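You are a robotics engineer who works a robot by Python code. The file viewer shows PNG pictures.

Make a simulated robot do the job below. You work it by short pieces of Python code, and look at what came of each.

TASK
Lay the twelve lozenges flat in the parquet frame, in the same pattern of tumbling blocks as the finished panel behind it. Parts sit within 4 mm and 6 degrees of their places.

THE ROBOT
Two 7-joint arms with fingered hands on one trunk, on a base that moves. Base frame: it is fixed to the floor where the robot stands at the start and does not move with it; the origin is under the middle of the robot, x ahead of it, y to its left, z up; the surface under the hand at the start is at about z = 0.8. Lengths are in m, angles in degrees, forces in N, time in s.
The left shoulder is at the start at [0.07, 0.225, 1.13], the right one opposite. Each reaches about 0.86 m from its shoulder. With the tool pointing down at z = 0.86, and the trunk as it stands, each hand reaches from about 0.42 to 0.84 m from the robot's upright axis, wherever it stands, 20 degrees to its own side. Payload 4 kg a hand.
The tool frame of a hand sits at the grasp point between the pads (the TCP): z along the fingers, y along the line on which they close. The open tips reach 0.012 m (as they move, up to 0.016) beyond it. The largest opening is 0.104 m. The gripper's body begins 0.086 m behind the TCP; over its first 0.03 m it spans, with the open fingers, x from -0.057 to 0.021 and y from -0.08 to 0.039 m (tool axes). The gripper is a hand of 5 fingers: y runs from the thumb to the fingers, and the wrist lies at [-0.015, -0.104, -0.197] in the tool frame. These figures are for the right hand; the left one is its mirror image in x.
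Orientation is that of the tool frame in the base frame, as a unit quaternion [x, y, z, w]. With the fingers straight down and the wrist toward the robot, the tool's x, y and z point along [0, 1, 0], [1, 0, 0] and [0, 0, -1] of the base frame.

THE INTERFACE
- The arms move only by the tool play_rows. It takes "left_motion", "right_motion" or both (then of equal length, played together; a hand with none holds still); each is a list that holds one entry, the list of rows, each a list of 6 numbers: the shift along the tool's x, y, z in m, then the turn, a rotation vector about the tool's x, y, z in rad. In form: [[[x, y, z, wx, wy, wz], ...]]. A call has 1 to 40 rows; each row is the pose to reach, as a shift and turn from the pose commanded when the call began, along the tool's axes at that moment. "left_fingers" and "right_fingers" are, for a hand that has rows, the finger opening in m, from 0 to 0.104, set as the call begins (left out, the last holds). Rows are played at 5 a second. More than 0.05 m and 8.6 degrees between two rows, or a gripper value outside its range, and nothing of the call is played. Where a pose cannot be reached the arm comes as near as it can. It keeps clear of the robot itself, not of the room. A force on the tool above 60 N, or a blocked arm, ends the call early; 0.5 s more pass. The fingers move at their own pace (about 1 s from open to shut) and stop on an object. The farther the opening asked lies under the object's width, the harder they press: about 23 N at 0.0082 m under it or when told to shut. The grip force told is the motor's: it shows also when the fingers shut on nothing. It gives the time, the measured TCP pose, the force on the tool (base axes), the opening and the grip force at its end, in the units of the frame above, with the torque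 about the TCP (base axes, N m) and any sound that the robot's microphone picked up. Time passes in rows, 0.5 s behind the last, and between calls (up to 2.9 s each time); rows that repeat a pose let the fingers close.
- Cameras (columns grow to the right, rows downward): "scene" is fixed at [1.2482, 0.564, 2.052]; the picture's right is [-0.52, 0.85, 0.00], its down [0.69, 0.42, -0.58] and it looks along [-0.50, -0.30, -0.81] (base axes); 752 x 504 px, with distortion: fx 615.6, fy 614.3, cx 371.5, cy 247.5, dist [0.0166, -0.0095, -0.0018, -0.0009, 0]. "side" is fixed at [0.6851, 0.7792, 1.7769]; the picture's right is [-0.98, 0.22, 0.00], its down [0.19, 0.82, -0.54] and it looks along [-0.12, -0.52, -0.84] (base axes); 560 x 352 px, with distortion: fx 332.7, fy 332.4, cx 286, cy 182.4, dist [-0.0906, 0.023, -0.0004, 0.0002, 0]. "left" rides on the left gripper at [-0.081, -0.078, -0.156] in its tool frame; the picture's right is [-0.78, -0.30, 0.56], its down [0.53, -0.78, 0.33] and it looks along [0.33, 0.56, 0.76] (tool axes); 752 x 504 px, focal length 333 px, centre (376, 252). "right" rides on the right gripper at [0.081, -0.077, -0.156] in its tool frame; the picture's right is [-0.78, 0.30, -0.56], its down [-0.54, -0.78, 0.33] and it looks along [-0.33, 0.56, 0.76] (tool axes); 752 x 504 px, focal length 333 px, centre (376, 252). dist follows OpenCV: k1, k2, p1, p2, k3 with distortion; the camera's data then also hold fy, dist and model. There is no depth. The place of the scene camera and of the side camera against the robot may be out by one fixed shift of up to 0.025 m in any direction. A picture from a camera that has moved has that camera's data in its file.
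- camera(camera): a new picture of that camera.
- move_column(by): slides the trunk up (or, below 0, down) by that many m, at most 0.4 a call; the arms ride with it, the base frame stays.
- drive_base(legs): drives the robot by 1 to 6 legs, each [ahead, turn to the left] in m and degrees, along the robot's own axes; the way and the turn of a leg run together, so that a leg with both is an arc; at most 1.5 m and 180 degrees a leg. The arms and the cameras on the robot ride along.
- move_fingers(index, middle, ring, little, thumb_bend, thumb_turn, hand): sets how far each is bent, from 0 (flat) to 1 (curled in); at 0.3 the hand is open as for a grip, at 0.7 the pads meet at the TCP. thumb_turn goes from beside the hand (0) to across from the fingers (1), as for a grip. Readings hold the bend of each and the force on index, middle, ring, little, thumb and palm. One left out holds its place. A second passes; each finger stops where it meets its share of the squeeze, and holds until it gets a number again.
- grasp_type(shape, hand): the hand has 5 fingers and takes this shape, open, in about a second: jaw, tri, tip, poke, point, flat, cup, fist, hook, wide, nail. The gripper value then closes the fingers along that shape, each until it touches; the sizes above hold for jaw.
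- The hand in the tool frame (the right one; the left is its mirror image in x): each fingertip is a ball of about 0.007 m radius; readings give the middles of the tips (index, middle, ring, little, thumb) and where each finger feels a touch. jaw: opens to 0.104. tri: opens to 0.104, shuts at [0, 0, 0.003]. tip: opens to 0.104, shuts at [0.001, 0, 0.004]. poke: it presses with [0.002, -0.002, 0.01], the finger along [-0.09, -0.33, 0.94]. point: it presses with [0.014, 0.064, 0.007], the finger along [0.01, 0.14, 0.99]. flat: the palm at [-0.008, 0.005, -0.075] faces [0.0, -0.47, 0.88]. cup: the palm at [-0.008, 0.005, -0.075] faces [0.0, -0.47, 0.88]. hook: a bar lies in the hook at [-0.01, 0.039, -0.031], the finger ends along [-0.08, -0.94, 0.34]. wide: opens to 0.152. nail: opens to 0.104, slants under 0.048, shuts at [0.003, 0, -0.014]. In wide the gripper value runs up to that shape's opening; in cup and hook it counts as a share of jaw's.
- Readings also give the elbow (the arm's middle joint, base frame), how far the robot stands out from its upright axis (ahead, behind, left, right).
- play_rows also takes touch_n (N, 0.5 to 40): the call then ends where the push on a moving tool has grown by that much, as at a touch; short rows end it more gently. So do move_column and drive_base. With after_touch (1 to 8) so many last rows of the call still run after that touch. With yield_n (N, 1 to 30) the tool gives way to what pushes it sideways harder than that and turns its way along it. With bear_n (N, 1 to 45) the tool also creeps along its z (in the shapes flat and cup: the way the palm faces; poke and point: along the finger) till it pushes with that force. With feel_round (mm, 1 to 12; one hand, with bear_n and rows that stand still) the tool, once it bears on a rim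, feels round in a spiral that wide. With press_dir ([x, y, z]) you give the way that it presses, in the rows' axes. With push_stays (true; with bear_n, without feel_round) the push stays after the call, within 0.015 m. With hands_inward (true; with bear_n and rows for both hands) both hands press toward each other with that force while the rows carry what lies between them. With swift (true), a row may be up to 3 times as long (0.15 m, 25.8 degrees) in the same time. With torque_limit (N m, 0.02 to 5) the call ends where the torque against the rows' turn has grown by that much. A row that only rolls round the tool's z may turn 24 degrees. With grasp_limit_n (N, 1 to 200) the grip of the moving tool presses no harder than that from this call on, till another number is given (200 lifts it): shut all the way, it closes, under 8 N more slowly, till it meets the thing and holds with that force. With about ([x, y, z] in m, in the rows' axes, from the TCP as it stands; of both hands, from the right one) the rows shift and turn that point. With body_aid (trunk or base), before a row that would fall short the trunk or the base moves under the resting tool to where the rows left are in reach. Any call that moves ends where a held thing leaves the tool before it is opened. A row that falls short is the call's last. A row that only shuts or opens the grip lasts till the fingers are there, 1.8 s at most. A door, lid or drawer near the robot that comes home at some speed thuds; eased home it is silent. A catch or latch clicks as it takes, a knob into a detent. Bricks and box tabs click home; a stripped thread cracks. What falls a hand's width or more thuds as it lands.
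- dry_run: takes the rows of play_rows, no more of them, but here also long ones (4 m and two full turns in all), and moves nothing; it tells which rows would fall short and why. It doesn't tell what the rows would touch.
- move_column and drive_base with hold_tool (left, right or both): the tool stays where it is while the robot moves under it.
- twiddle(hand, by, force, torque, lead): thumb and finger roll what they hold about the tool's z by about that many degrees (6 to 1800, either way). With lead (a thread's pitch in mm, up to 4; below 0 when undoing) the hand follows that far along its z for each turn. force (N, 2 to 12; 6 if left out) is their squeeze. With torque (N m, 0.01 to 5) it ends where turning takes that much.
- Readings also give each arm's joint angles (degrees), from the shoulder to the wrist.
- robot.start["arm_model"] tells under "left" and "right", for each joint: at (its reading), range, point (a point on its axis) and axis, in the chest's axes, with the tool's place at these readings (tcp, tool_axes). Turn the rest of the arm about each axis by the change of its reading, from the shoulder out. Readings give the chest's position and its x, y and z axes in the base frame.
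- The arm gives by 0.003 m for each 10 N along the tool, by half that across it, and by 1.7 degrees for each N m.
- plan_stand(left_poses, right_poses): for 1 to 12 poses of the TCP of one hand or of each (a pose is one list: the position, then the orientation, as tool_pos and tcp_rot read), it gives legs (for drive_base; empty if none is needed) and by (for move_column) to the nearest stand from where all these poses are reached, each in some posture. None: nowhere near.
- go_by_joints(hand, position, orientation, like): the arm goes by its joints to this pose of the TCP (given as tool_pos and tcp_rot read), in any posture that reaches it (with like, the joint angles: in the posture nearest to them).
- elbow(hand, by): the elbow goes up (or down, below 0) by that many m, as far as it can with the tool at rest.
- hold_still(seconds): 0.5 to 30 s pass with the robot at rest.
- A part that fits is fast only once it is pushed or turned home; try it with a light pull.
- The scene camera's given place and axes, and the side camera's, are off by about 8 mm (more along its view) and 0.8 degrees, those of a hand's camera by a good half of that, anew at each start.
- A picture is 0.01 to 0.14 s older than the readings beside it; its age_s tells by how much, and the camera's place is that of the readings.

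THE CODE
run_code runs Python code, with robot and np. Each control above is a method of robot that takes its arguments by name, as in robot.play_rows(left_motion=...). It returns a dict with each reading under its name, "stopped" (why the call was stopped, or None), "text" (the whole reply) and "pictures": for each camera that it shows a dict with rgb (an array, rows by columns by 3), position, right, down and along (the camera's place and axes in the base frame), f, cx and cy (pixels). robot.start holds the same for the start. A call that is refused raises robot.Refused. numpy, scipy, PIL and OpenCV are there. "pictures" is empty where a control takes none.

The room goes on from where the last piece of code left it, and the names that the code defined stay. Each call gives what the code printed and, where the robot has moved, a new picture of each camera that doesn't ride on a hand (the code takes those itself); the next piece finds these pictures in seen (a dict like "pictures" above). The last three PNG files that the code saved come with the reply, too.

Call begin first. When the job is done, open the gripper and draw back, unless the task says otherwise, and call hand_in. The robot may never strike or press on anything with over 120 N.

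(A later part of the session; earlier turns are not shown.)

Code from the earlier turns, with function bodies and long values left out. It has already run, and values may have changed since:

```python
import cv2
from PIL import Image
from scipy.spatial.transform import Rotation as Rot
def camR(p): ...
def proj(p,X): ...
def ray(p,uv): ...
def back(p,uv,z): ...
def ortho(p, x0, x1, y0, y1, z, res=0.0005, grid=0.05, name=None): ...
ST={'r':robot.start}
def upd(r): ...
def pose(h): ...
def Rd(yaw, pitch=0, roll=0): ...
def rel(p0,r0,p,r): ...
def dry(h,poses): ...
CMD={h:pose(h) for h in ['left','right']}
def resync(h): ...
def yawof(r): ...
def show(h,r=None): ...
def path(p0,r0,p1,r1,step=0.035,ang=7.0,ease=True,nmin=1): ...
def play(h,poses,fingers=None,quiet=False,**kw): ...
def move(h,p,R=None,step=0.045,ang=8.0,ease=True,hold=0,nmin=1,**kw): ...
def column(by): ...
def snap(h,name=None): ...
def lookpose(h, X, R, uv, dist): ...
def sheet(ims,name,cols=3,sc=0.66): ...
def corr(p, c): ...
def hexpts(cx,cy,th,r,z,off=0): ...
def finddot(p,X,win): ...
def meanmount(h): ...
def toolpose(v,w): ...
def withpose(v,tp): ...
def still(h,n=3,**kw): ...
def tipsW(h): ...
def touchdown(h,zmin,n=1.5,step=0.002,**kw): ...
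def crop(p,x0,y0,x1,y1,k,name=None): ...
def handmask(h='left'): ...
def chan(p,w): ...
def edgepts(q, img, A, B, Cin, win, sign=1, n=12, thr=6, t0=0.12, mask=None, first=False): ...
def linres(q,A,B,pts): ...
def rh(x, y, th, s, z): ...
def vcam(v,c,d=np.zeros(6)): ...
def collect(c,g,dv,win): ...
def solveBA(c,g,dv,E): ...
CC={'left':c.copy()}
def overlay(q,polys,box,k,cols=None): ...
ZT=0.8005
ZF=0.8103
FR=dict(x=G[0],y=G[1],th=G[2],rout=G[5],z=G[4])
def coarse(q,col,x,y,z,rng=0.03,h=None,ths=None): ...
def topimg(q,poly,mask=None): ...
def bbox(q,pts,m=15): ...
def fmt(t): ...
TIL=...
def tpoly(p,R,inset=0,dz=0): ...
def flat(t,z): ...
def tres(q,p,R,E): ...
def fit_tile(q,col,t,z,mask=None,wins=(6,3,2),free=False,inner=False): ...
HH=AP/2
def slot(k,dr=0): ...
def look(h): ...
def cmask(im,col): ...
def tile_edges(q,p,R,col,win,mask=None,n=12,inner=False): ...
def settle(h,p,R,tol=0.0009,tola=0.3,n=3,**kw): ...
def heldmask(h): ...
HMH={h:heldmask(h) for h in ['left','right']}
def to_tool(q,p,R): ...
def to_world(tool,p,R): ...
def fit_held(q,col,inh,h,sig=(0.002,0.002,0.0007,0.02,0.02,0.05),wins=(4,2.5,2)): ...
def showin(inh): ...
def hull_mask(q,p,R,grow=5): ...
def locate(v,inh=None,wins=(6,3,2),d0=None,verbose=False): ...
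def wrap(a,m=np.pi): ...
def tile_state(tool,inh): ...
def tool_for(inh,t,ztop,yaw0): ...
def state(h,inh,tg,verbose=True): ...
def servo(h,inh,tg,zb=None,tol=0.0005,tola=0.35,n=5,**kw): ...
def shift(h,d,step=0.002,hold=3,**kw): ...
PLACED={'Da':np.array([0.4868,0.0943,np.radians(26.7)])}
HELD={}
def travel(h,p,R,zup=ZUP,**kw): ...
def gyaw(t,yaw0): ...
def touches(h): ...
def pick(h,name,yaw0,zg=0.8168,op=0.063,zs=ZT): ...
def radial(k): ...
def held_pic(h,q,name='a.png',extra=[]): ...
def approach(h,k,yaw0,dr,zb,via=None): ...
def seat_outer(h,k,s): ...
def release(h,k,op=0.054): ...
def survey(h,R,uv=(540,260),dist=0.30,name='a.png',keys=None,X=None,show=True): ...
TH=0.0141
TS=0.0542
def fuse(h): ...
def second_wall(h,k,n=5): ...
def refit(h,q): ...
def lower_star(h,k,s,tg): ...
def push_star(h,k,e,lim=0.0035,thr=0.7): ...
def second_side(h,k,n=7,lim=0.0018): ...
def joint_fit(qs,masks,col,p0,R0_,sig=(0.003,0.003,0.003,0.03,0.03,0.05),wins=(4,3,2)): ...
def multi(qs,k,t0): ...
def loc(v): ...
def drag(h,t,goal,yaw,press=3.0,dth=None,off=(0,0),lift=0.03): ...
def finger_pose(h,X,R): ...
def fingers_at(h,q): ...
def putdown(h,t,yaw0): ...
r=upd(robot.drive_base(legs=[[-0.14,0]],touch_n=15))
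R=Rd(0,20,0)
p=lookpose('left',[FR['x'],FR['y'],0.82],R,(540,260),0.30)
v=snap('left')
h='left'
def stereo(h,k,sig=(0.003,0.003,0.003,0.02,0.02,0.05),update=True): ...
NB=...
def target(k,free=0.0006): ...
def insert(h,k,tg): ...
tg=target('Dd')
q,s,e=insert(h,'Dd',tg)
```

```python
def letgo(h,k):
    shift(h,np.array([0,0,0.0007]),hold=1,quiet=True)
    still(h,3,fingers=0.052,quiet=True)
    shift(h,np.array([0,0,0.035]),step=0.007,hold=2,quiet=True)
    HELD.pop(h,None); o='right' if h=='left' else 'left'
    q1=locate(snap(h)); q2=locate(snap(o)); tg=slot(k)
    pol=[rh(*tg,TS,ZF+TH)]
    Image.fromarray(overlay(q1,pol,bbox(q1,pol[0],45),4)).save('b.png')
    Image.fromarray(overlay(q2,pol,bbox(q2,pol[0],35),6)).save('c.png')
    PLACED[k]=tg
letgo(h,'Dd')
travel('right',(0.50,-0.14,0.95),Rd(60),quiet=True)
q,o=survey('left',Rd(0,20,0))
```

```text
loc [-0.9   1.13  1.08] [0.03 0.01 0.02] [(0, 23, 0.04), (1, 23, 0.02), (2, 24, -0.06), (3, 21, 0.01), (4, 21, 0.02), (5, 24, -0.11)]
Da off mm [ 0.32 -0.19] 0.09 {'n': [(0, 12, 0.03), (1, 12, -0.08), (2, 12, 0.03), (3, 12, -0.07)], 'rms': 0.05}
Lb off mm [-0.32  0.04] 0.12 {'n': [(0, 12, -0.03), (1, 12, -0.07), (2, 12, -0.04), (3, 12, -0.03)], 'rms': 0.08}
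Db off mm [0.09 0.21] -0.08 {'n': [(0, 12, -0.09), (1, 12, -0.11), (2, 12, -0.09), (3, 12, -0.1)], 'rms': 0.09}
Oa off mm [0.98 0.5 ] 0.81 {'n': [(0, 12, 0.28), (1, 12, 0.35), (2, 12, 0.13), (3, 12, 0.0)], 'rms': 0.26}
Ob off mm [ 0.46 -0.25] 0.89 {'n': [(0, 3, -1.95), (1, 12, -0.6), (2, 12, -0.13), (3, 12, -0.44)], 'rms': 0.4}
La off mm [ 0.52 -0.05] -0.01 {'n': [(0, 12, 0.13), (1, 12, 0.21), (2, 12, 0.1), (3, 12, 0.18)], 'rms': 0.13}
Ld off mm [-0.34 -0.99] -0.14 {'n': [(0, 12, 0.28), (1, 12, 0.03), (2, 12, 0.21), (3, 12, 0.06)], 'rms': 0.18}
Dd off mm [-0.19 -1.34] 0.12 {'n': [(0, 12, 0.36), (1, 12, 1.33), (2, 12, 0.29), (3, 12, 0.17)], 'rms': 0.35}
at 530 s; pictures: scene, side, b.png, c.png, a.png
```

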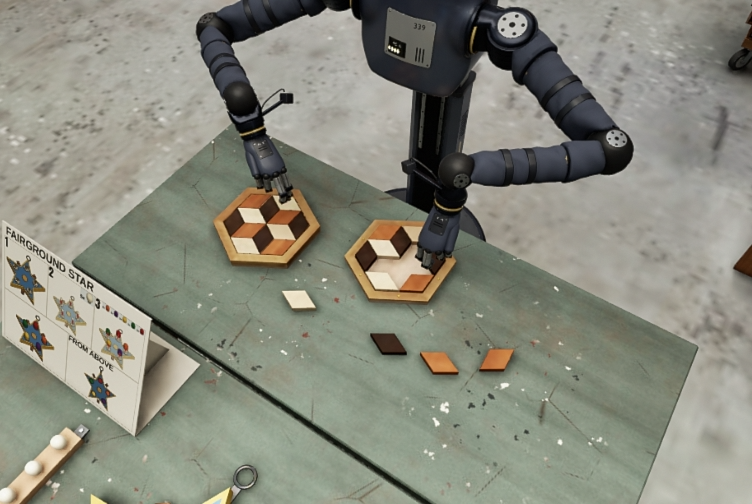

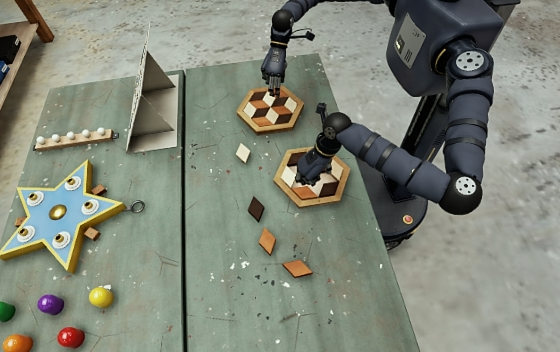

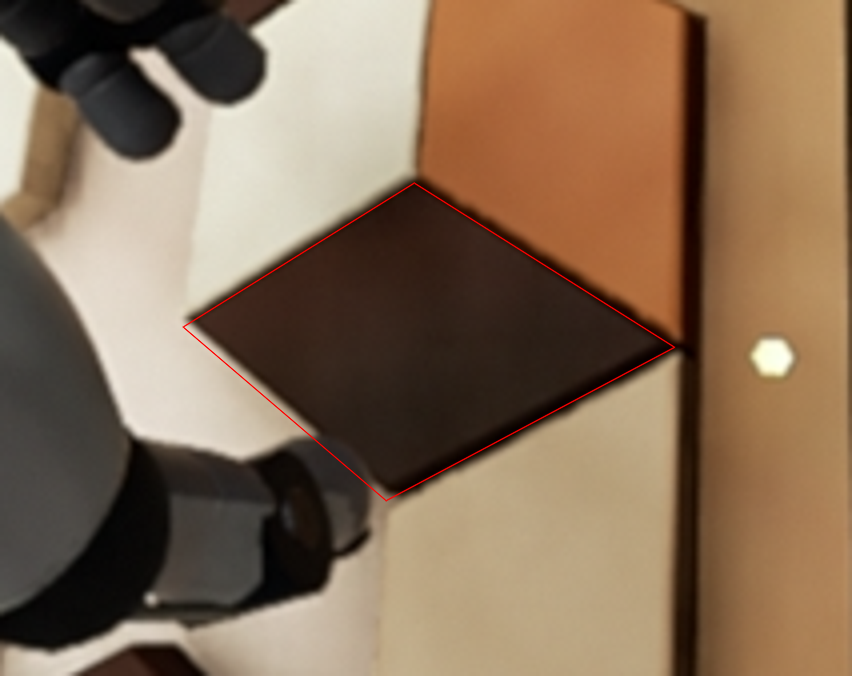

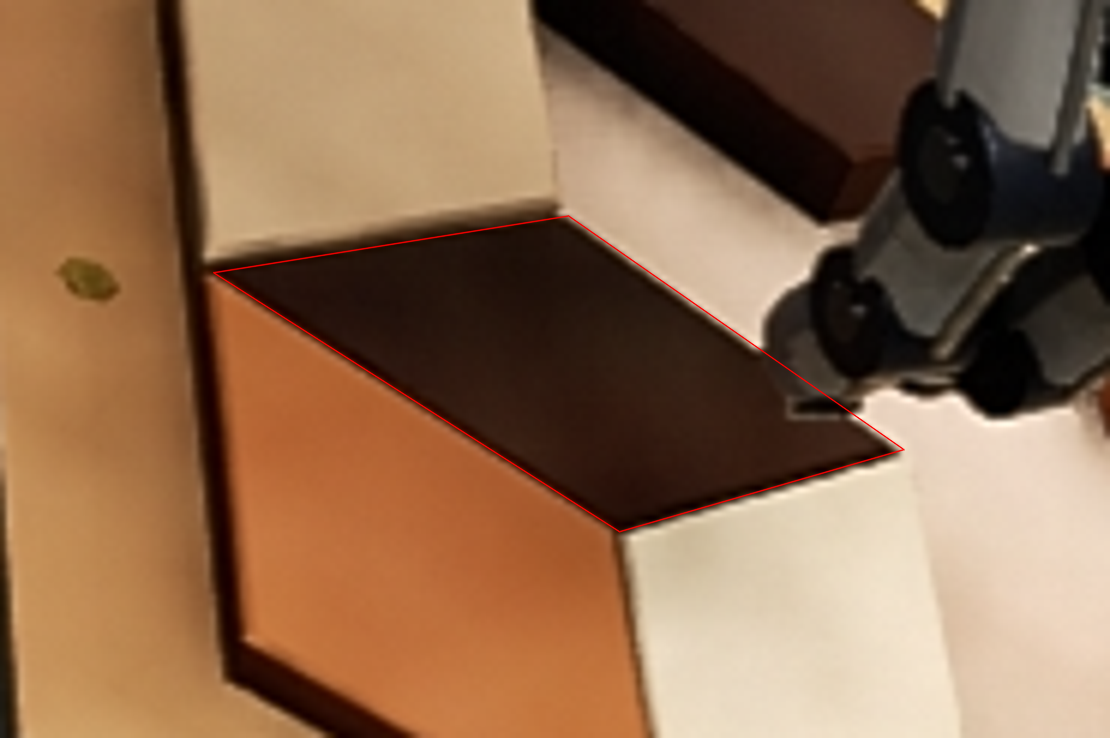

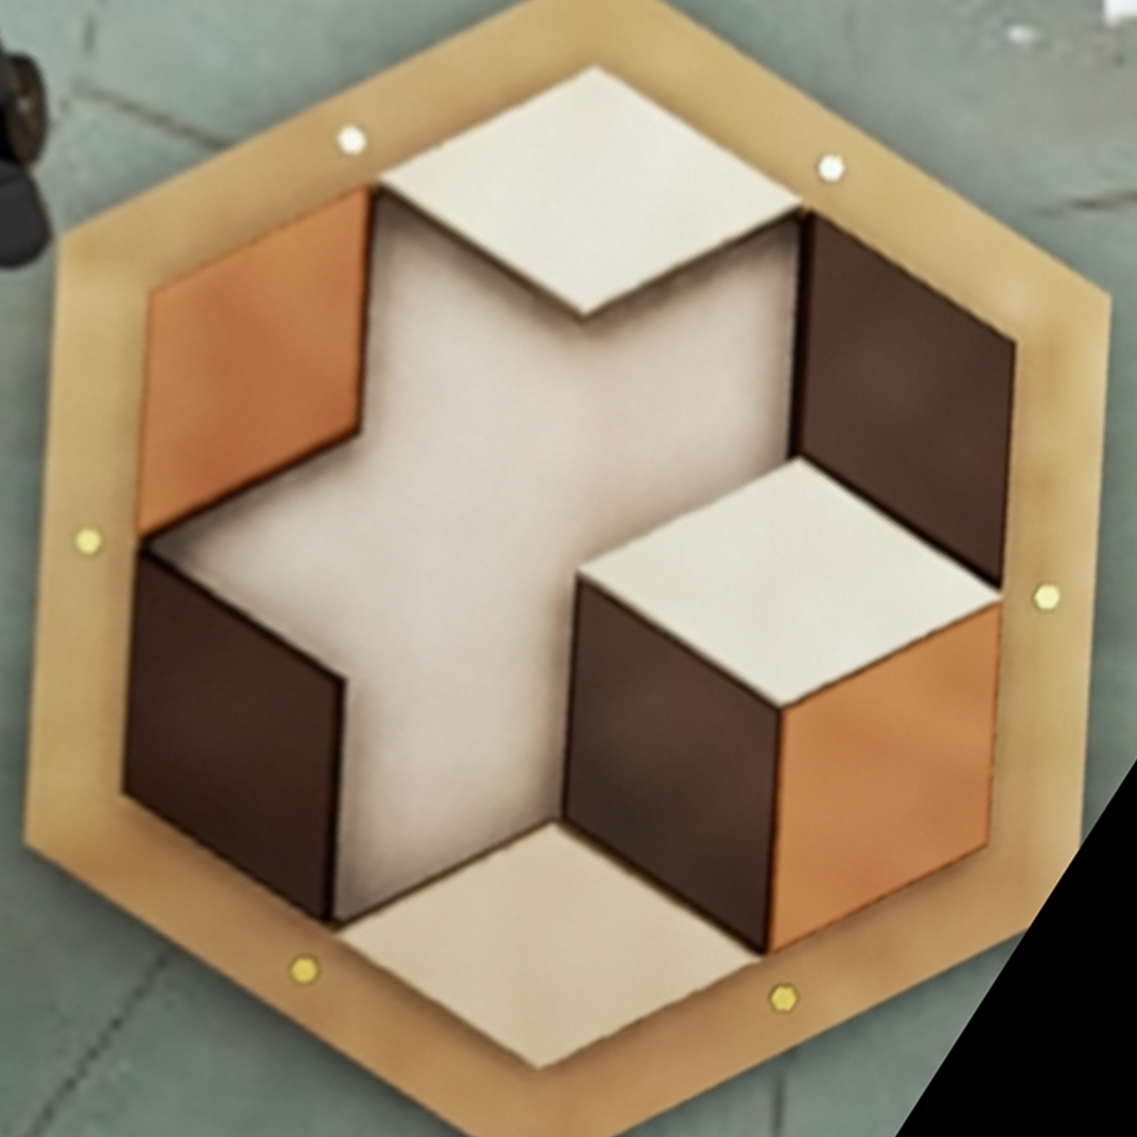

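```python
PLACED['Dd']=slot('Dd')+[0,-0.001,0]
INH=pick(h,'O3',30,zg=0.8187); fuse(h)
q,s,e=approach(h,'Od',27,-0.0005,0.022)
travel('right',(0.54,0.01,0.89),Rd(80),quiet=True)
INH=stereo(h,'Od')
```

```text
O3 (0.5786,0.4801,150.31°) 0.81 {'n': [(0, 5, 0.11), (1, 12, 0.13), (2, 12, 0.07), (3, 7, 0.46)], 'rms': 0.13}
  corr [  0.2  -1.7 -17.6] {'n': [(0, 3, -0.28), (1, 12, 0.12), (2, 12, -0.06), (3, 7, 0.58)], 'rms': 0.14}
t=538.3 left pos [0.5775 0.4808 0.8188] err mm [-3.   1.4  1.8] deg [-0.06  0.16  0.31] F [0.3, -0.2, -0.4] gap 0.043 grip 8.3 stop None
  in hand mm [-0.52  0.17  4.05] normal [-0.001 -0.006 -1.   ] long [ 0.865 -0.503  0.002]
   {'n': [(0, 2, -0.34), (1, 12, 0.1), (2, 10, -0.2), (3, 6, 1.14)], 'rms': 0.21} [3.7, 3.6, 0.0, 0.0, 7.2, 0.0] [[-0.0088, 0.023, 0.0052], [0.0098, 0.0238, 0.0039], None, None, [0.0004, -0.0231, 0.0041]]
  held d mm [-0.35  0.24 -0.28] deg [1.24 0.93 0.76] [(0, 3, -0.13), (1, 20, 0.01), (2, 18, -0.04), (3, 9, 0.03)]
   [3.5, 3.8, 0.0, 0.0, 7.0, 0.0] [[-0.0093, 0.0226, 0.0034], [0.0093, 0.0236, 0.0034], None, None, [0.0007, -0.0239, 0.0054]]
  touch y -0.4 cam 0.17
t=543.2 left pos [0.4284 0.228  0.9024] err mm [18.9 33.1 40. ] deg [-0.06 -0.1   0.95] F [-0.2, -0.3, 0.3] gap 0.0221 grip 0.1 stop stopped in row 14 (left hand): the held thing left the tool; the commanded pose is now the measured one
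Traceback (most recent call last):
  File "code62", line 4, in <module>
    q,s,e=approach(h,'Od',27,-0.0005,0.022)
          ~~~~~~~~^^^^^^^^^^^^^^^^^^^^^^^^^
  File "code28", line 13, in approach
    travel(h,p-OFF[h],R,quiet=True)
    ~~~~~~^^^^^^^^^^^^^^^^^^^^^^^^^
  File "code26", line 17, in travel
    if r['stopped'] or np.linalg.norm(pose(h)[0]-p)>0.005: raise RuntimeError('travel failed')
                                                           ^^^^^^^^^^^^^^^^^^^^^^^^^^^^^^^^^^^
RuntimeError: travel failed
at 543 s; pictures: scene, side, a.png
```

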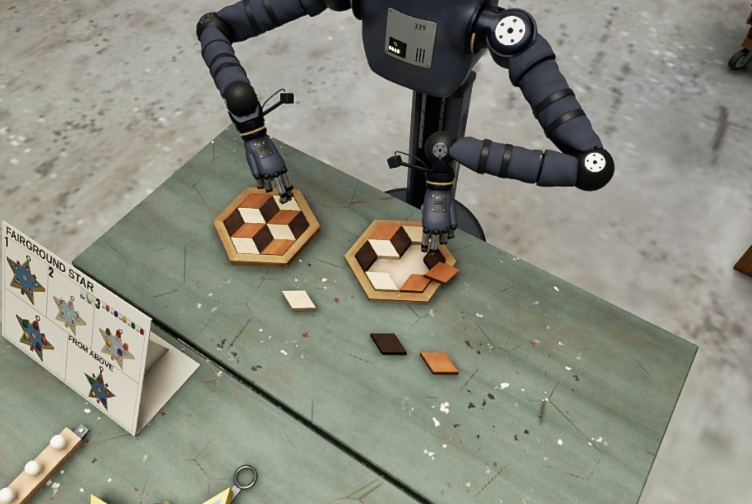

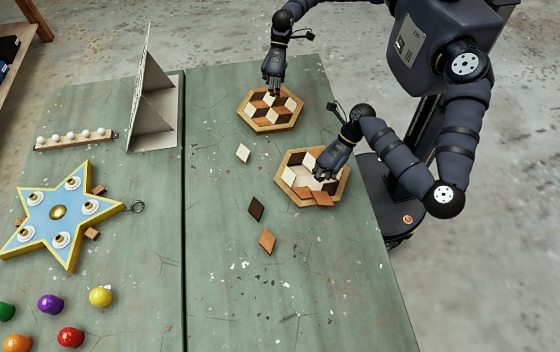

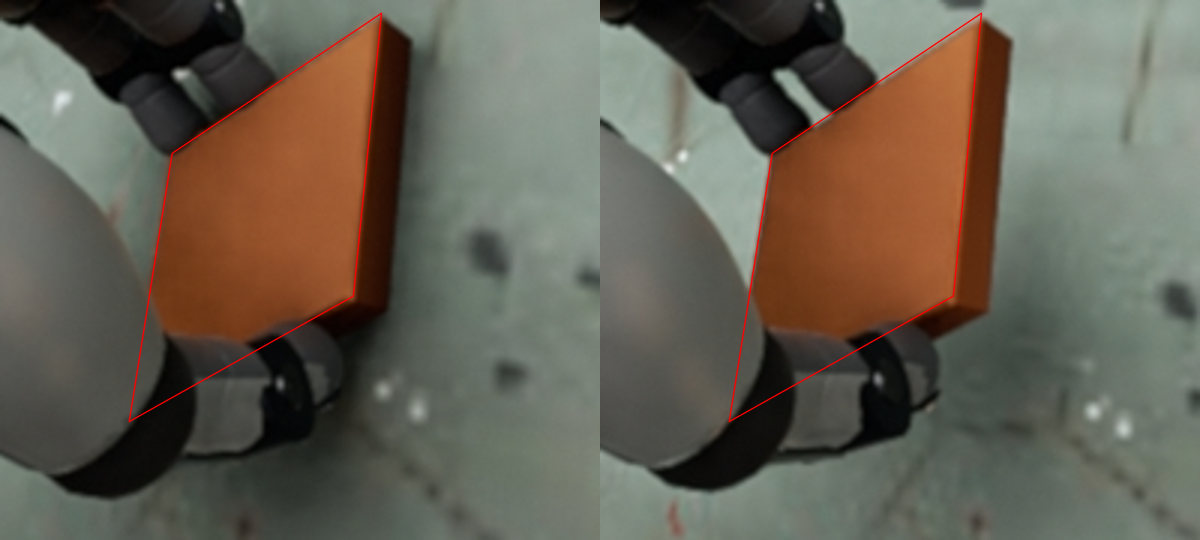

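```python
print(ST['r']['text'][:260]); print([l for l in ST['r']['text'].split('\n') if 'sound' in l or 'heard' in l])
HELD.pop('left',None)
move('left',CMD['left'][0]+[0,0,0.03],fingers=0.063,quiet=True)
qa,o=survey('left',Rd(0,20,0),X=[0.45,0.21,0.82],dist=0.31,name=None)
ortho(qa,0.32,0.58,0.04,0.36,0.835,res=0.0003,grid=0.02,name='a.png')
R=Rd(-80,0,0); p=lookpose('left',[0.45,0.27,0.83],R,(480,230),0.26); print(p)
travel('left',p,R,quiet=True); qb=locate(snap('left'),verbose=True)
Image.fromarray(crop(qb,300,60,752,400,3)).save('b.png')
```

```text
time_s: 543.2
left_tool_pos: [0.4284, 0.228, 0.9024]
left_tcp_rot: [0.519, 0.855, 0.0, 0.001]
left_wrist_force: [-0.2, -0.3, 0.3]
left_torque: [-0.05, -0.01, 0.01]
left_finger_gap: 0.0221
left_grip_force: 0.1
left_shape: tri
left_bend: [0.6, 0.62, 0.95, 0.96, 
[]
  loc [-1.14  0.2   0.06] [-0.01 -0.02  0.03] [(0, 24, 0.02), (1, 24, 0.06), (2, 24, -0.09), (3, 10, 0.06), (4, 10, 0.04), (5, 24, -0.05)]
Da off mm [ 0.32 -0.35] 0.14 {'n': [(0, 12, 0.02), (1, 12, -0.05), (2, 12, 0.01), (3, 12, -0.07)], 'rms': 0.05}
Lb off mm [-0.22 -0.24] -0.01 {'n': [(0, 12, 0.04), (1, 12, 0.01), (2, 12, 0.06), (3, 12, 0.01)], 'rms': 0.06}
Db off mm [-0.01  0.53] 0.07 {'n': [(0, 12, -0.2), (1, 12, -0.2), (2, 12, -0.16), (3, 12, -0.25)], 'rms': 0.2}
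Oa off mm [ 1.45 -0.75] 0.0 {'n': [(0, 8, -1.21), (1, 12, -0.02), (2, 12, -0.04), (3, 12, -0.04)], 'rms': 0.13}
Ob off mm [-1.18 -0.76] 0.06 {'n': [(0, 12, 0.05), (1, 12, -0.04), (3, 3, -1.55)], 'rms': 0.15}
La off mm [ 0.54 -0.17] 0.02 {'n': [(0, 12, 0.14), (1, 12, 0.09), (2, 12, 0.09), (3, 12, 0.12)], 'rms': 0.1}
Ld off mm [-0.3 -1.1] -0.14 {'n': [(0, 12, 0.22), (1, 12, 0.07), (2, 12, 0.26), (3, 12, 0.1)], 'rms': 0.19}
Dd off mm [-0.01 -1.46] 0.19 {'n': [(0, 12, 0.42), (1, 12, 1.31), (2, 12, 0.31), (3, 12, 0.3)], 'rms': 0.42}
[0.50694274 0.33028391 0.89897891]
  loc [-0.6  -0.23  0.26] [ 0.05 -0.01  0.01] [(0, 4, -0.12), (1, 24, 0.04), (2, 24, -0.01), (3, 24, 0.01), (4, 24, 0.03), (5, 22, -0.03)]
at 551 s; pictures: scene, side, a.png, b.png
```

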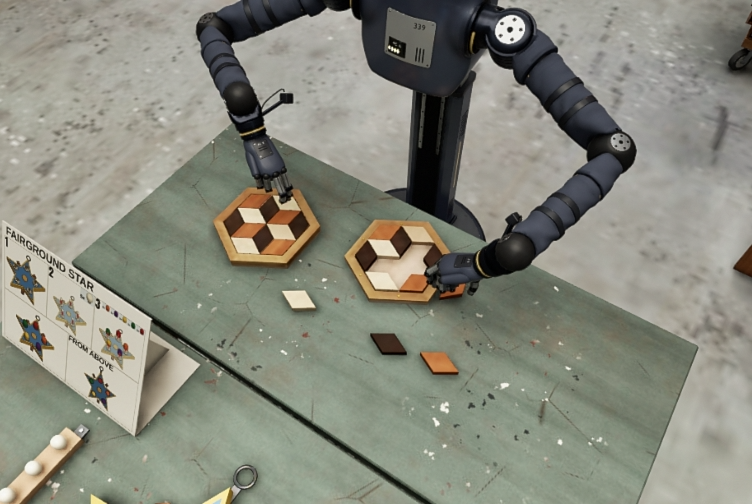

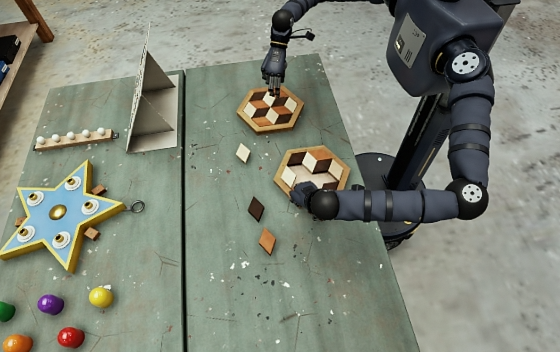

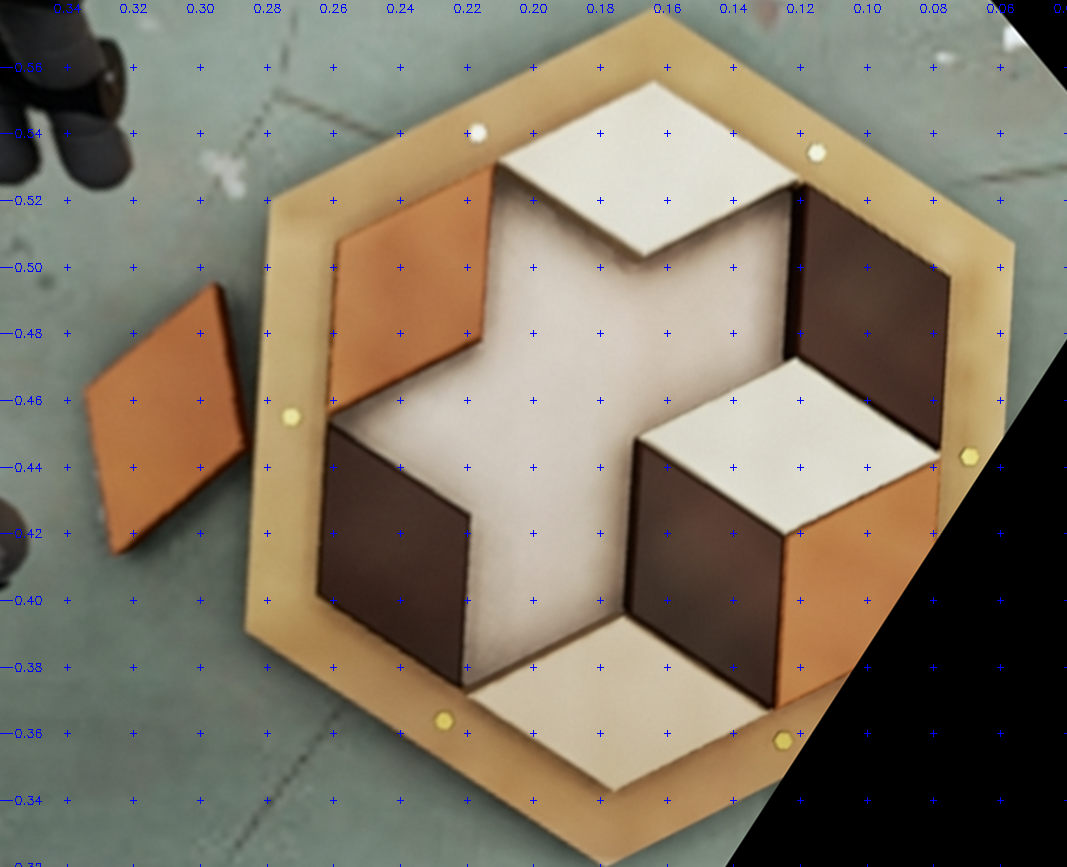

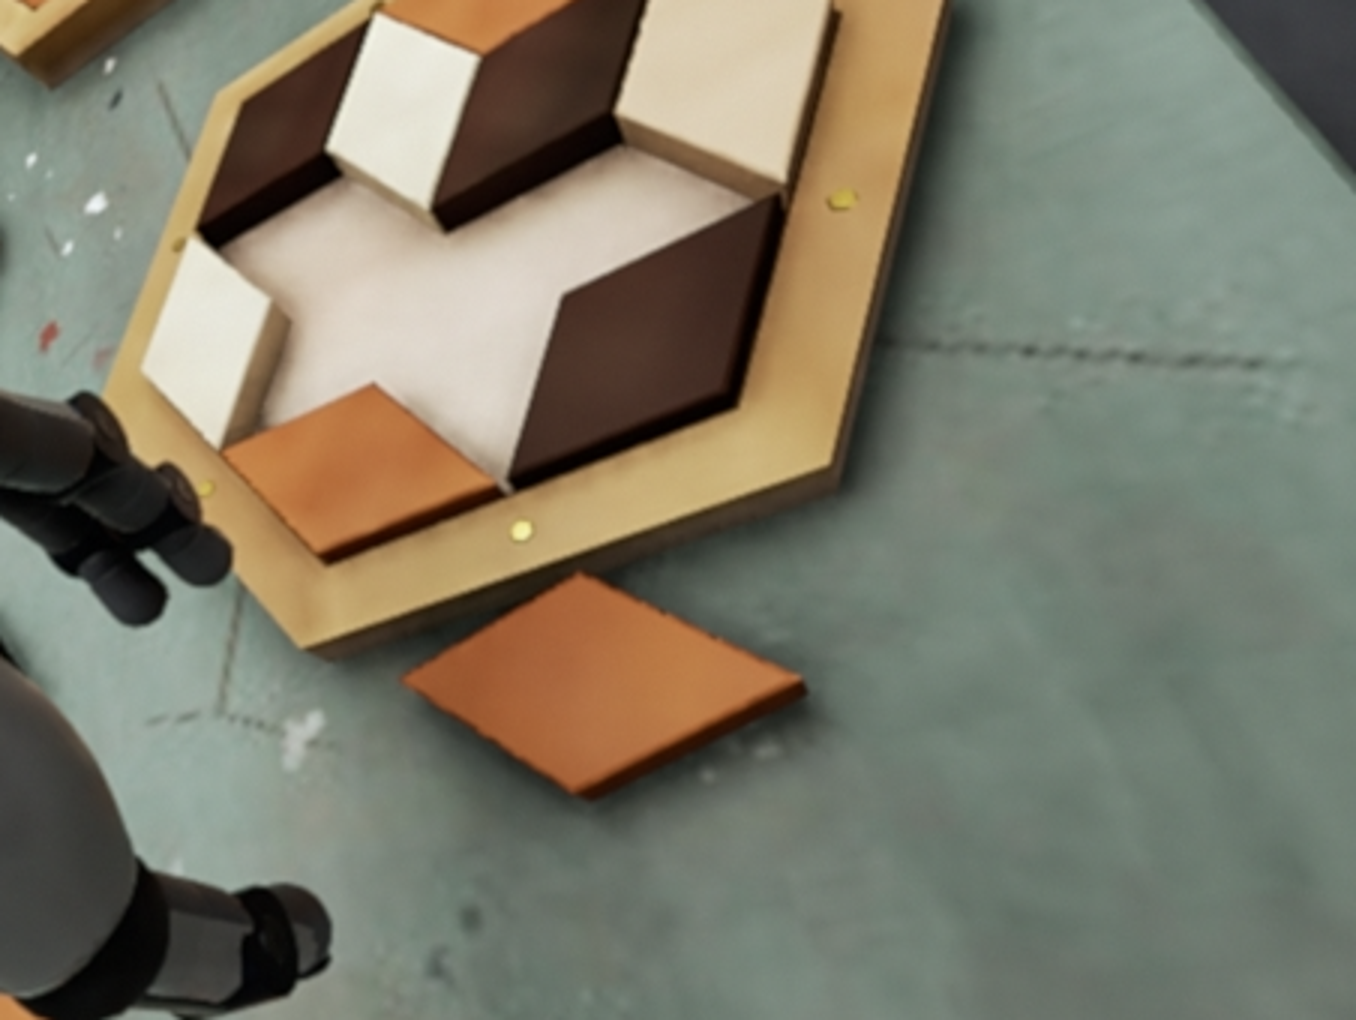

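```python
t,sc=coarse(qb,'O',0.455,0.32,ZT+TH,h='left',rng=0.015)
pj=joint_fit([qa,qb],[HMH['left']]*2,'O',*flat(t,ZT+TH)); print(pj[0],pj[1].apply([0,0,1]),pj[1].apply([1,0,0]))
l=pj[1].apply([1,0,0]); t=np.r_[pj[0][:2],np.arctan2(l[1],l[0])]; TIL['O3']=t; print(fmt(t))
yw=gyaw(t,40); R=Rd(yw); nrim=np.array([np.cos(FR['th']+np.pi/2),np.sin(FR['th']+np.pi/2)]); apo=FR['rout']*np.cos(np.pi/6)
for dx,dy,op in [(0,0,0.063),(0.002,0.002,0.057),(0.003,0.003,0.058)]:
    th=np.r_[t[:2],0]+R.apply([dx,dy-op/2-0.0075,0]); print(yw,dx,dy,op,'thumb clearance mm',((th[:2]-[FR['x'],FR['y']])@nrim-apo-0.007)*1000)
```

```text
d mm [0.29 0.11 1.06] deg [-0.7   0.55  0.74]
[(0, 20, -0.17, 0.14), (1, 20, -0.32, 0.18), (2, 20, -0.07, 0.23), (3, 20, -0.05, 0.24)]
[(0, 20, -0.3, 0.19), (1, 20, -0.01, 0.16), (2, 20, -0.72, 0.32), (3, 20, -0.14, 0.1)]
[0.4552906  0.31711005 0.81566118] [0.00954213 0.01226646 0.99987923] [-0.93810035  0.34633163  0.00470378]
(0.4553,0.3171,159.74°)
39.736661116785996 0 0 0.063 thumb clearance mm -3.350414195302084
39.736661116785996 0.002 0.002 0.057 thumb clearance mm 1.5237217019621112
39.736661116785996 0.003 0.003 0.058 thumb clearance mm 2.5958760276656228
at 551 s; pictures: none, as the robot has not moved
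```

```python
def pick(h,name,yaw0,zg=0.8171,op=0.063,off=(0,0)):
    col=name[0]; t=TIL[name]; yw=gyaw(t,yaw0); zs=ZT
    travel(h,np.r_[t[:2],0.86],Rd(yw),fingers=op,quiet=True)
    q=look(h); t,sc=coarse(q,col,t[0],t[1],zs+TH,h=h,rng=0.02); t,info=fit_tile(q,col,t,zs+TH+0.0006,HMH[h]); print(name,fmt(t),round(sc,2),info)
    Image.fromarray(overlay(q,[rh(*t,TS,zs+TH)],(200,130,600,480),2)).save('a.png')
    assert sc>0.55 and info['rms']<0.5 and len(info['n'])>=3
    TIL[name]=t; yw2=gyaw(t,yw); assert abs(yw2-yw)<15; yw=yw2
    o3=Rd(yw).apply([off[0],off[1],0]); d=CMD[h][0]-q['tool'][0]
    move(h,np.r_[t[:2],0.836]+o3+d*0.7,Rd(yw),step=0.015,hold=2,quiet=True)
    q=look(h); t,info=fit_tile(q,col,t,zs+TH+0.0006,HMH[h]); yw=gyaw(t,yw)
    e=np.r_[t[:2],zg]+o3-q['tool'][0]; er=Rd(yw)*q['tool'][1].inv(); print('  corr',(e*1000).round(1),info)
    assert np.linalg.norm(e[:2])<0.005
    p0,r0=CMD[h]; ps=[(p0+np.r_[e[:2],0],er*r0)]*2+path(p0+np.r_[e[:2],0],er*r0,p0+e,er*r0,0.004,ease=False); ps+=[ps[-1]]*2
    r=play(h,ps,touch_n=3.0,quiet=True); assert not r['stopped']
    for i in range(2):
        ez=zg-pose(h)[0][2]
        if abs(ez)>0.0006: play(h,[(CMD[h][0]+[0,0,ez*0.7],CMD[h][1])]*2,quiet=True)
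    r=still(h,7,fingers=0.0,grasp_limit_n=8)
    q=look(h); tb,ib=fit_tile(q,col,t,zs+TH+0.0006,HMH[h]); inh=to_tool(q,*flat(tb,zs+TH+0.0006)); showin(inh); print('  ',ib,r[h+'_finger forces'],touches(h))
    assert 0.038<r[h+'_finger_gap']<0.047
    HELD[h]=dict(name=name,col=col,inh=inh)
    p=CMD[h][0]; play(h,[(p+[0,0,d],CMD[h][1]) for d in [0.002,0.004,0.005]+[0.005]*15],quiet=True)
    tc=touches(h); r=ST['r']; print('  test',r[h+'_finger_gap'],r[h+'_finger forces'],tc)
    assert tc[4][2]<0.0041 and min(r[h+'_finger forces'][:2])>2.3, 'grip doubtful'
    p=CMD[h][0]; play(h,[(p+[0,0,d],CMD[h][1]) for d in [0.003,0.008,0.016,0.026,0.035,0.04,0.04]],quiet=True)
    q2=look(h); i3=fit_held(q2,col,inh,h); print('  ',ST['r'][h+'_finger forces'],touches(h))
    sheet([overlay(qq,[tpoly(*to_world(qq['tool'],*inh))],(290,230,490,410),3) for qq in (q,q2)],'a.png',2,1.0)
    return inh
def approach(h,k,yaw0,dr,zb):
    inh=HELD[h]['inh']; tg=slot(k,dr)
    p,R=tool_for(inh,tg,ZF+TH+zb+0.010,yaw0); assert abs(yawof(R)-yaw0)<10
    p0,r0=CMD[h]; ps=path(p0,r0,np.r_[p[:2],0.862],R,0.025,5)+[(p,R)]*3
    d=dry(h,ps[::2]+[ps[-1]])['text'].split('\n')[0]; assert 'every row' in d,d
    r=play(h,ps,quiet=True); assert not r['stopped']
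    q,s,e=state(h,inh,tg); assert np.linalg.norm(e[:2])<0.008
    p0,r0=CMD[h]
    ps=path(p0,r0,p0+np.r_[-e[:2],ZF+TH+zb-s[3]],Rot.from_euler('z',-e[2])*r0,0.004,ease=False); ps+=[ps[-1]]*2
    r=play(h,ps,touch_n=3,quiet=True); assert not r['stopped']
    return state(h,inh,tg)
h='left'
INH=pick(h,'O3',40,op=0.058,off=(0.002,0.003)); fuse(h)
```

```text
O3 (0.4549,0.3169,159.83°) 0.8 {'n': [(0, 5, -0.31), (1, 12, -0.01), (2, 12, -0.03), (3, 6, 0.03)], 'rms': 0.06}
  corr [  0.2   0.8 -17.9] {'n': [(0, 2, -0.74), (1, 12, 0.04), (2, 12, -0.04), (3, 7, 0.22)], 'rms': 0.12}
t=564.9 left pos [0.458  0.3218 0.8163] err mm [ 1.6  0.3 -2.3] deg [ 0.18  0.38 -0.15] F [-0.7, 0.6, -0.2] gap 0.0416 grip 7.8 stop None
  in hand mm [-2.92 -2.06  1.48] normal [ 0.003 -0.001 -1.   ] long [ 0.874 -0.485  0.003]
   {'n': [(1, 12, 0.15), (2, 11, -0.03), (3, 6, 0.85)], 'rms': 0.24} [4.3, 3.9, 0.0, 0.0, 8.0, 0.0] [[-0.009, 0.0215, 0.0044], [0.0077, 0.0222, 0.004], None, None, [0.0006, -0.0249, 0.0023]]
  test 0.0416 [4.2, 3.9, 0.1, 0.0, 8.1, 0.1] [[-0.01, 0.0217, 0.0042], [0.008, 0.022, 0.0046], None, None, [0.0001, -0.0247, 0.0029]]
  held d mm [ 0.68  0.58 -0.53] deg [-0.1   2.43  2.1 ] [(0, 3, -0.17), (1, 20, 0.02), (2, 18, -0.03), (3, 10, 0.01)]
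   [4.6, 3.1, 0.1, 0.0, 7.7, 0.1] [[-0.0081, 0.0221, 0.0037], [0.0095, 0.0214, 0.0041], None, None, [-0.0009, -0.0254, 0.0037]]
  touch y -1.83 cam -2.06
at 570 s; pictures: scene, side, a.png
```

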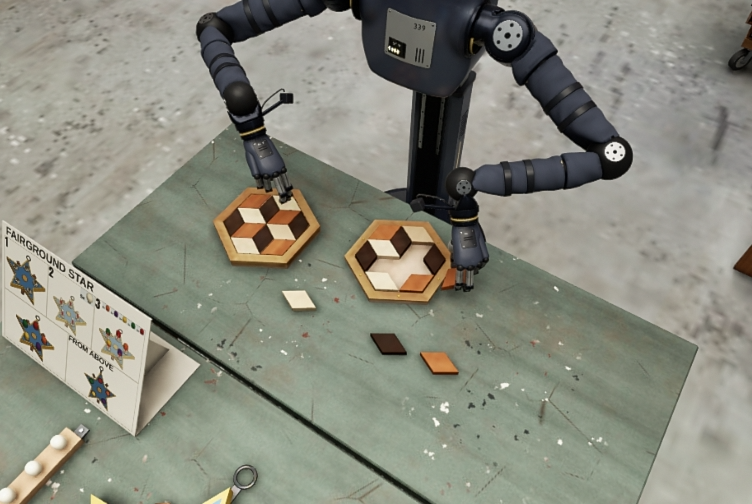

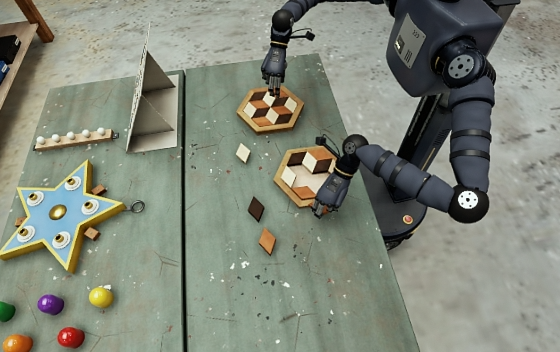

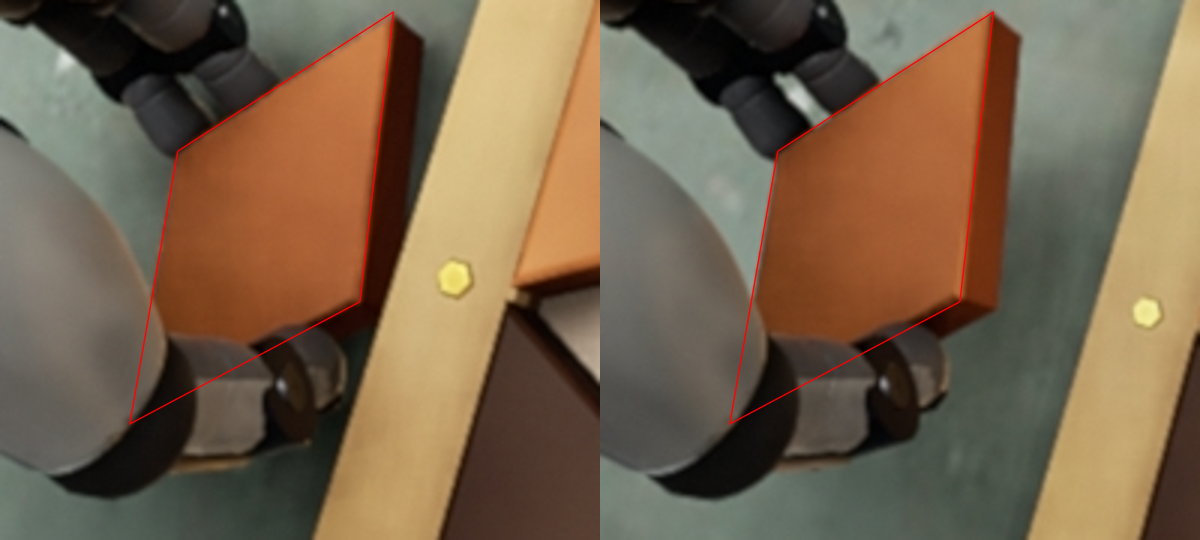

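```python
p,R=tool_for(INH,np.array([0.48,0.39,np.radians(150)]),ZT+TH+0.02,30)
move(h,np.r_[p[:2],0.855],R,step=0.02,quiet=True); move(h,p-[0,0,0.010],R,step=0.012,quiet=True)
r=shift(h,np.array([0,0,-0.015]),step=0.0015,hold=0,touch_n=2.0,quiet=True)
still(h,3,fingers=0.063,quiet=True); shift(h,np.array([0,0,0.04]),step=0.012,hold=0,quiet=True); HELD.pop(h)
TIL['O3']=np.array([0.48,0.39,np.radians(150)])
INH=pick(h,'O3',30,zg=0.8173,off=(-0.0005,0)); fuse(h)
```

```text
t=574.8 left pos [0.4808 0.3925 0.8183] err mm [ 0.5 -1.1  7.2] deg [ 0.14 -0.21 -0.04] F [0.5, 0.6, 1.3] gap 0.0402 grip 7.9 stop stopped in row 8 (left hand): the force on the tool changed by as much as was asked; the commanded pose now lies on the row's line, as far along as the tool got
O3 (0.4800,0.3899,150.04°) 0.82 {'n': [(0, 5, -0.12), (1, 12, 0.11), (2, 12, -0.1), (3, 7, 0.33)], 'rms': 0.16}
  corr [  1.    0.2 -19.1] {'n': [(0, 2, -0.09), (1, 12, 0.11), (2, 12, -0.08), (3, 8, 0.48)], 'rms': 0.22}
t=585.1 left pos [0.4822 0.3904 0.817 ] err mm [ 0.2  1.9 -0.4] deg [-0.11  0.45 -0.02] F [0.2, -0.2, 0.7] gap 0.04 grip 8.4 stop None
  in hand mm [ 0.24 -3.39  1.94] normal [ 0.001 -0.004 -1.   ] long [ 0.85  -0.526  0.003]
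   {'n': [(1, 12, -0.0), (2, 11, 0.02), (3, 5, 1.32)], 'rms': 0.18} [3.5, 4.6, 0.1, 0.0, 8.0, 0.1] [[-0.0088, 0.0191, 0.0035], [0.0078, 0.0182, 0.0041], None, None, [0.0, -0.0286, 0.0034]]
  test 0.0405 [3.2, 5.4, 0.0, 0.0, 8.7, 0.0] [[-0.0086, 0.0189, 0.0037], [0.0093, 0.019, 0.0027], None, None, [0.0, -0.0272, 0.0031]]
  held d mm [-0.67  0.13  0.55] deg [0.75 0.67 0.43] [(1, 20, 0.06), (2, 19, 0.01), (3, 7, 0.09)]
   [3.2, 5.5, 0.1, 0.1, 8.6, 0.0] [[-0.0095, 0.0195, 0.0034], [0.0089, 0.0194, 0.0035], None, None, [0.0, -0.027, 0.0028]]
  touch y -3.77 cam -3.39
at 590 s; pictures: scene, side, a.png
```

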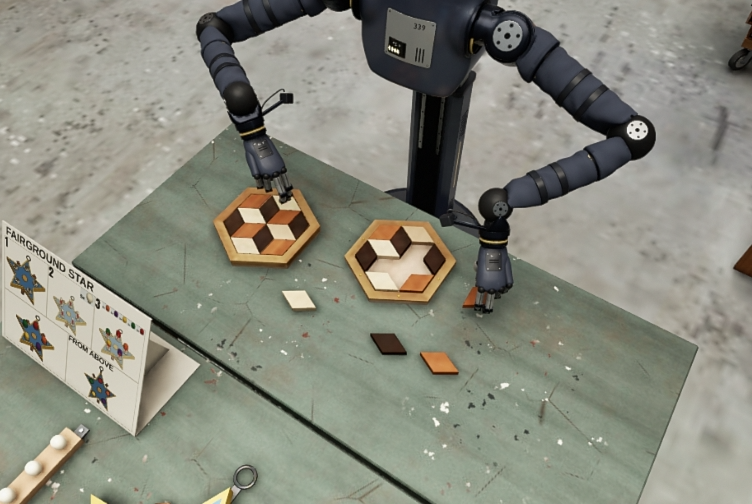

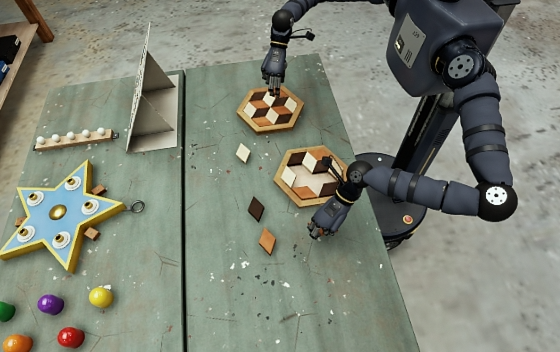

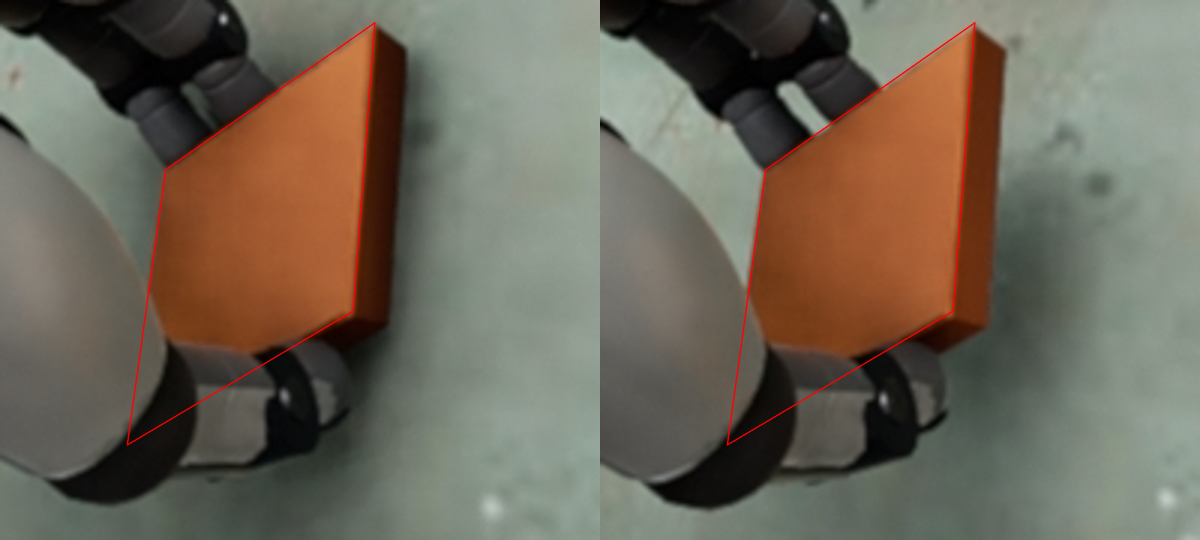

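```python
q,s,e=approach(h,'Od',27,-0.0005,0.022)
travel('right',(0.54,0.01,0.89),Rd(80),quiet=True)
INH=stereo(h,'Od')
```

```text
tile err mm [-0.82  1.95] 0.19° bottom over floor 32.5 F [-0.14, 0.32, -0.35] [2.8, 5.6, 0.1, 0.0, 8.4, 0.0]
  tile err mm [0.28 0.03] -0.30° bottom over floor 21.4 F [-0.11, -0.01, -0.27] [3.0, 5.0, 0.0, 0.1, 8.0, 0.1]
  loc [ 0.23 -0.14 -0.14] [0.03 0.06 0.02] [(0, 21, 0.04), (2, 12, -0.04), (3, 22, 0.02), (4, 24, -0.0), (5, 24, -0.0)]
  loc [ 0.32 -0.44  0.91] [0.04 0.02 0.06] [(0, 23, -0.01), (1, 19, 0.01), (3, 24, -0.02), (4, 24, 0.01), (5, 19, -0.02)]
d mm [-1.88 -1.01  1.89] deg [ 0.82 -0.22 -0.24]
[(1, 20, -0.02, 0.13), (2, 20, 0.01, 0.26), (3, 7, -0.01, 0.11)]
[(0, 4, -1.26, 0.25), (1, 20, -0.04, 0.14), (2, 11, -0.18, 0.15), (3, 16, 0.01, 0.21)]
  in hand mm [ 0.11 -5.52  0.07] normal [-0.01  -0.014 -1.   ] long [ 0.852 -0.523 -0.001]
  touch y -5.05 cam -3.39
at 597 s; pictures: scene, side, b.png, c.png
```

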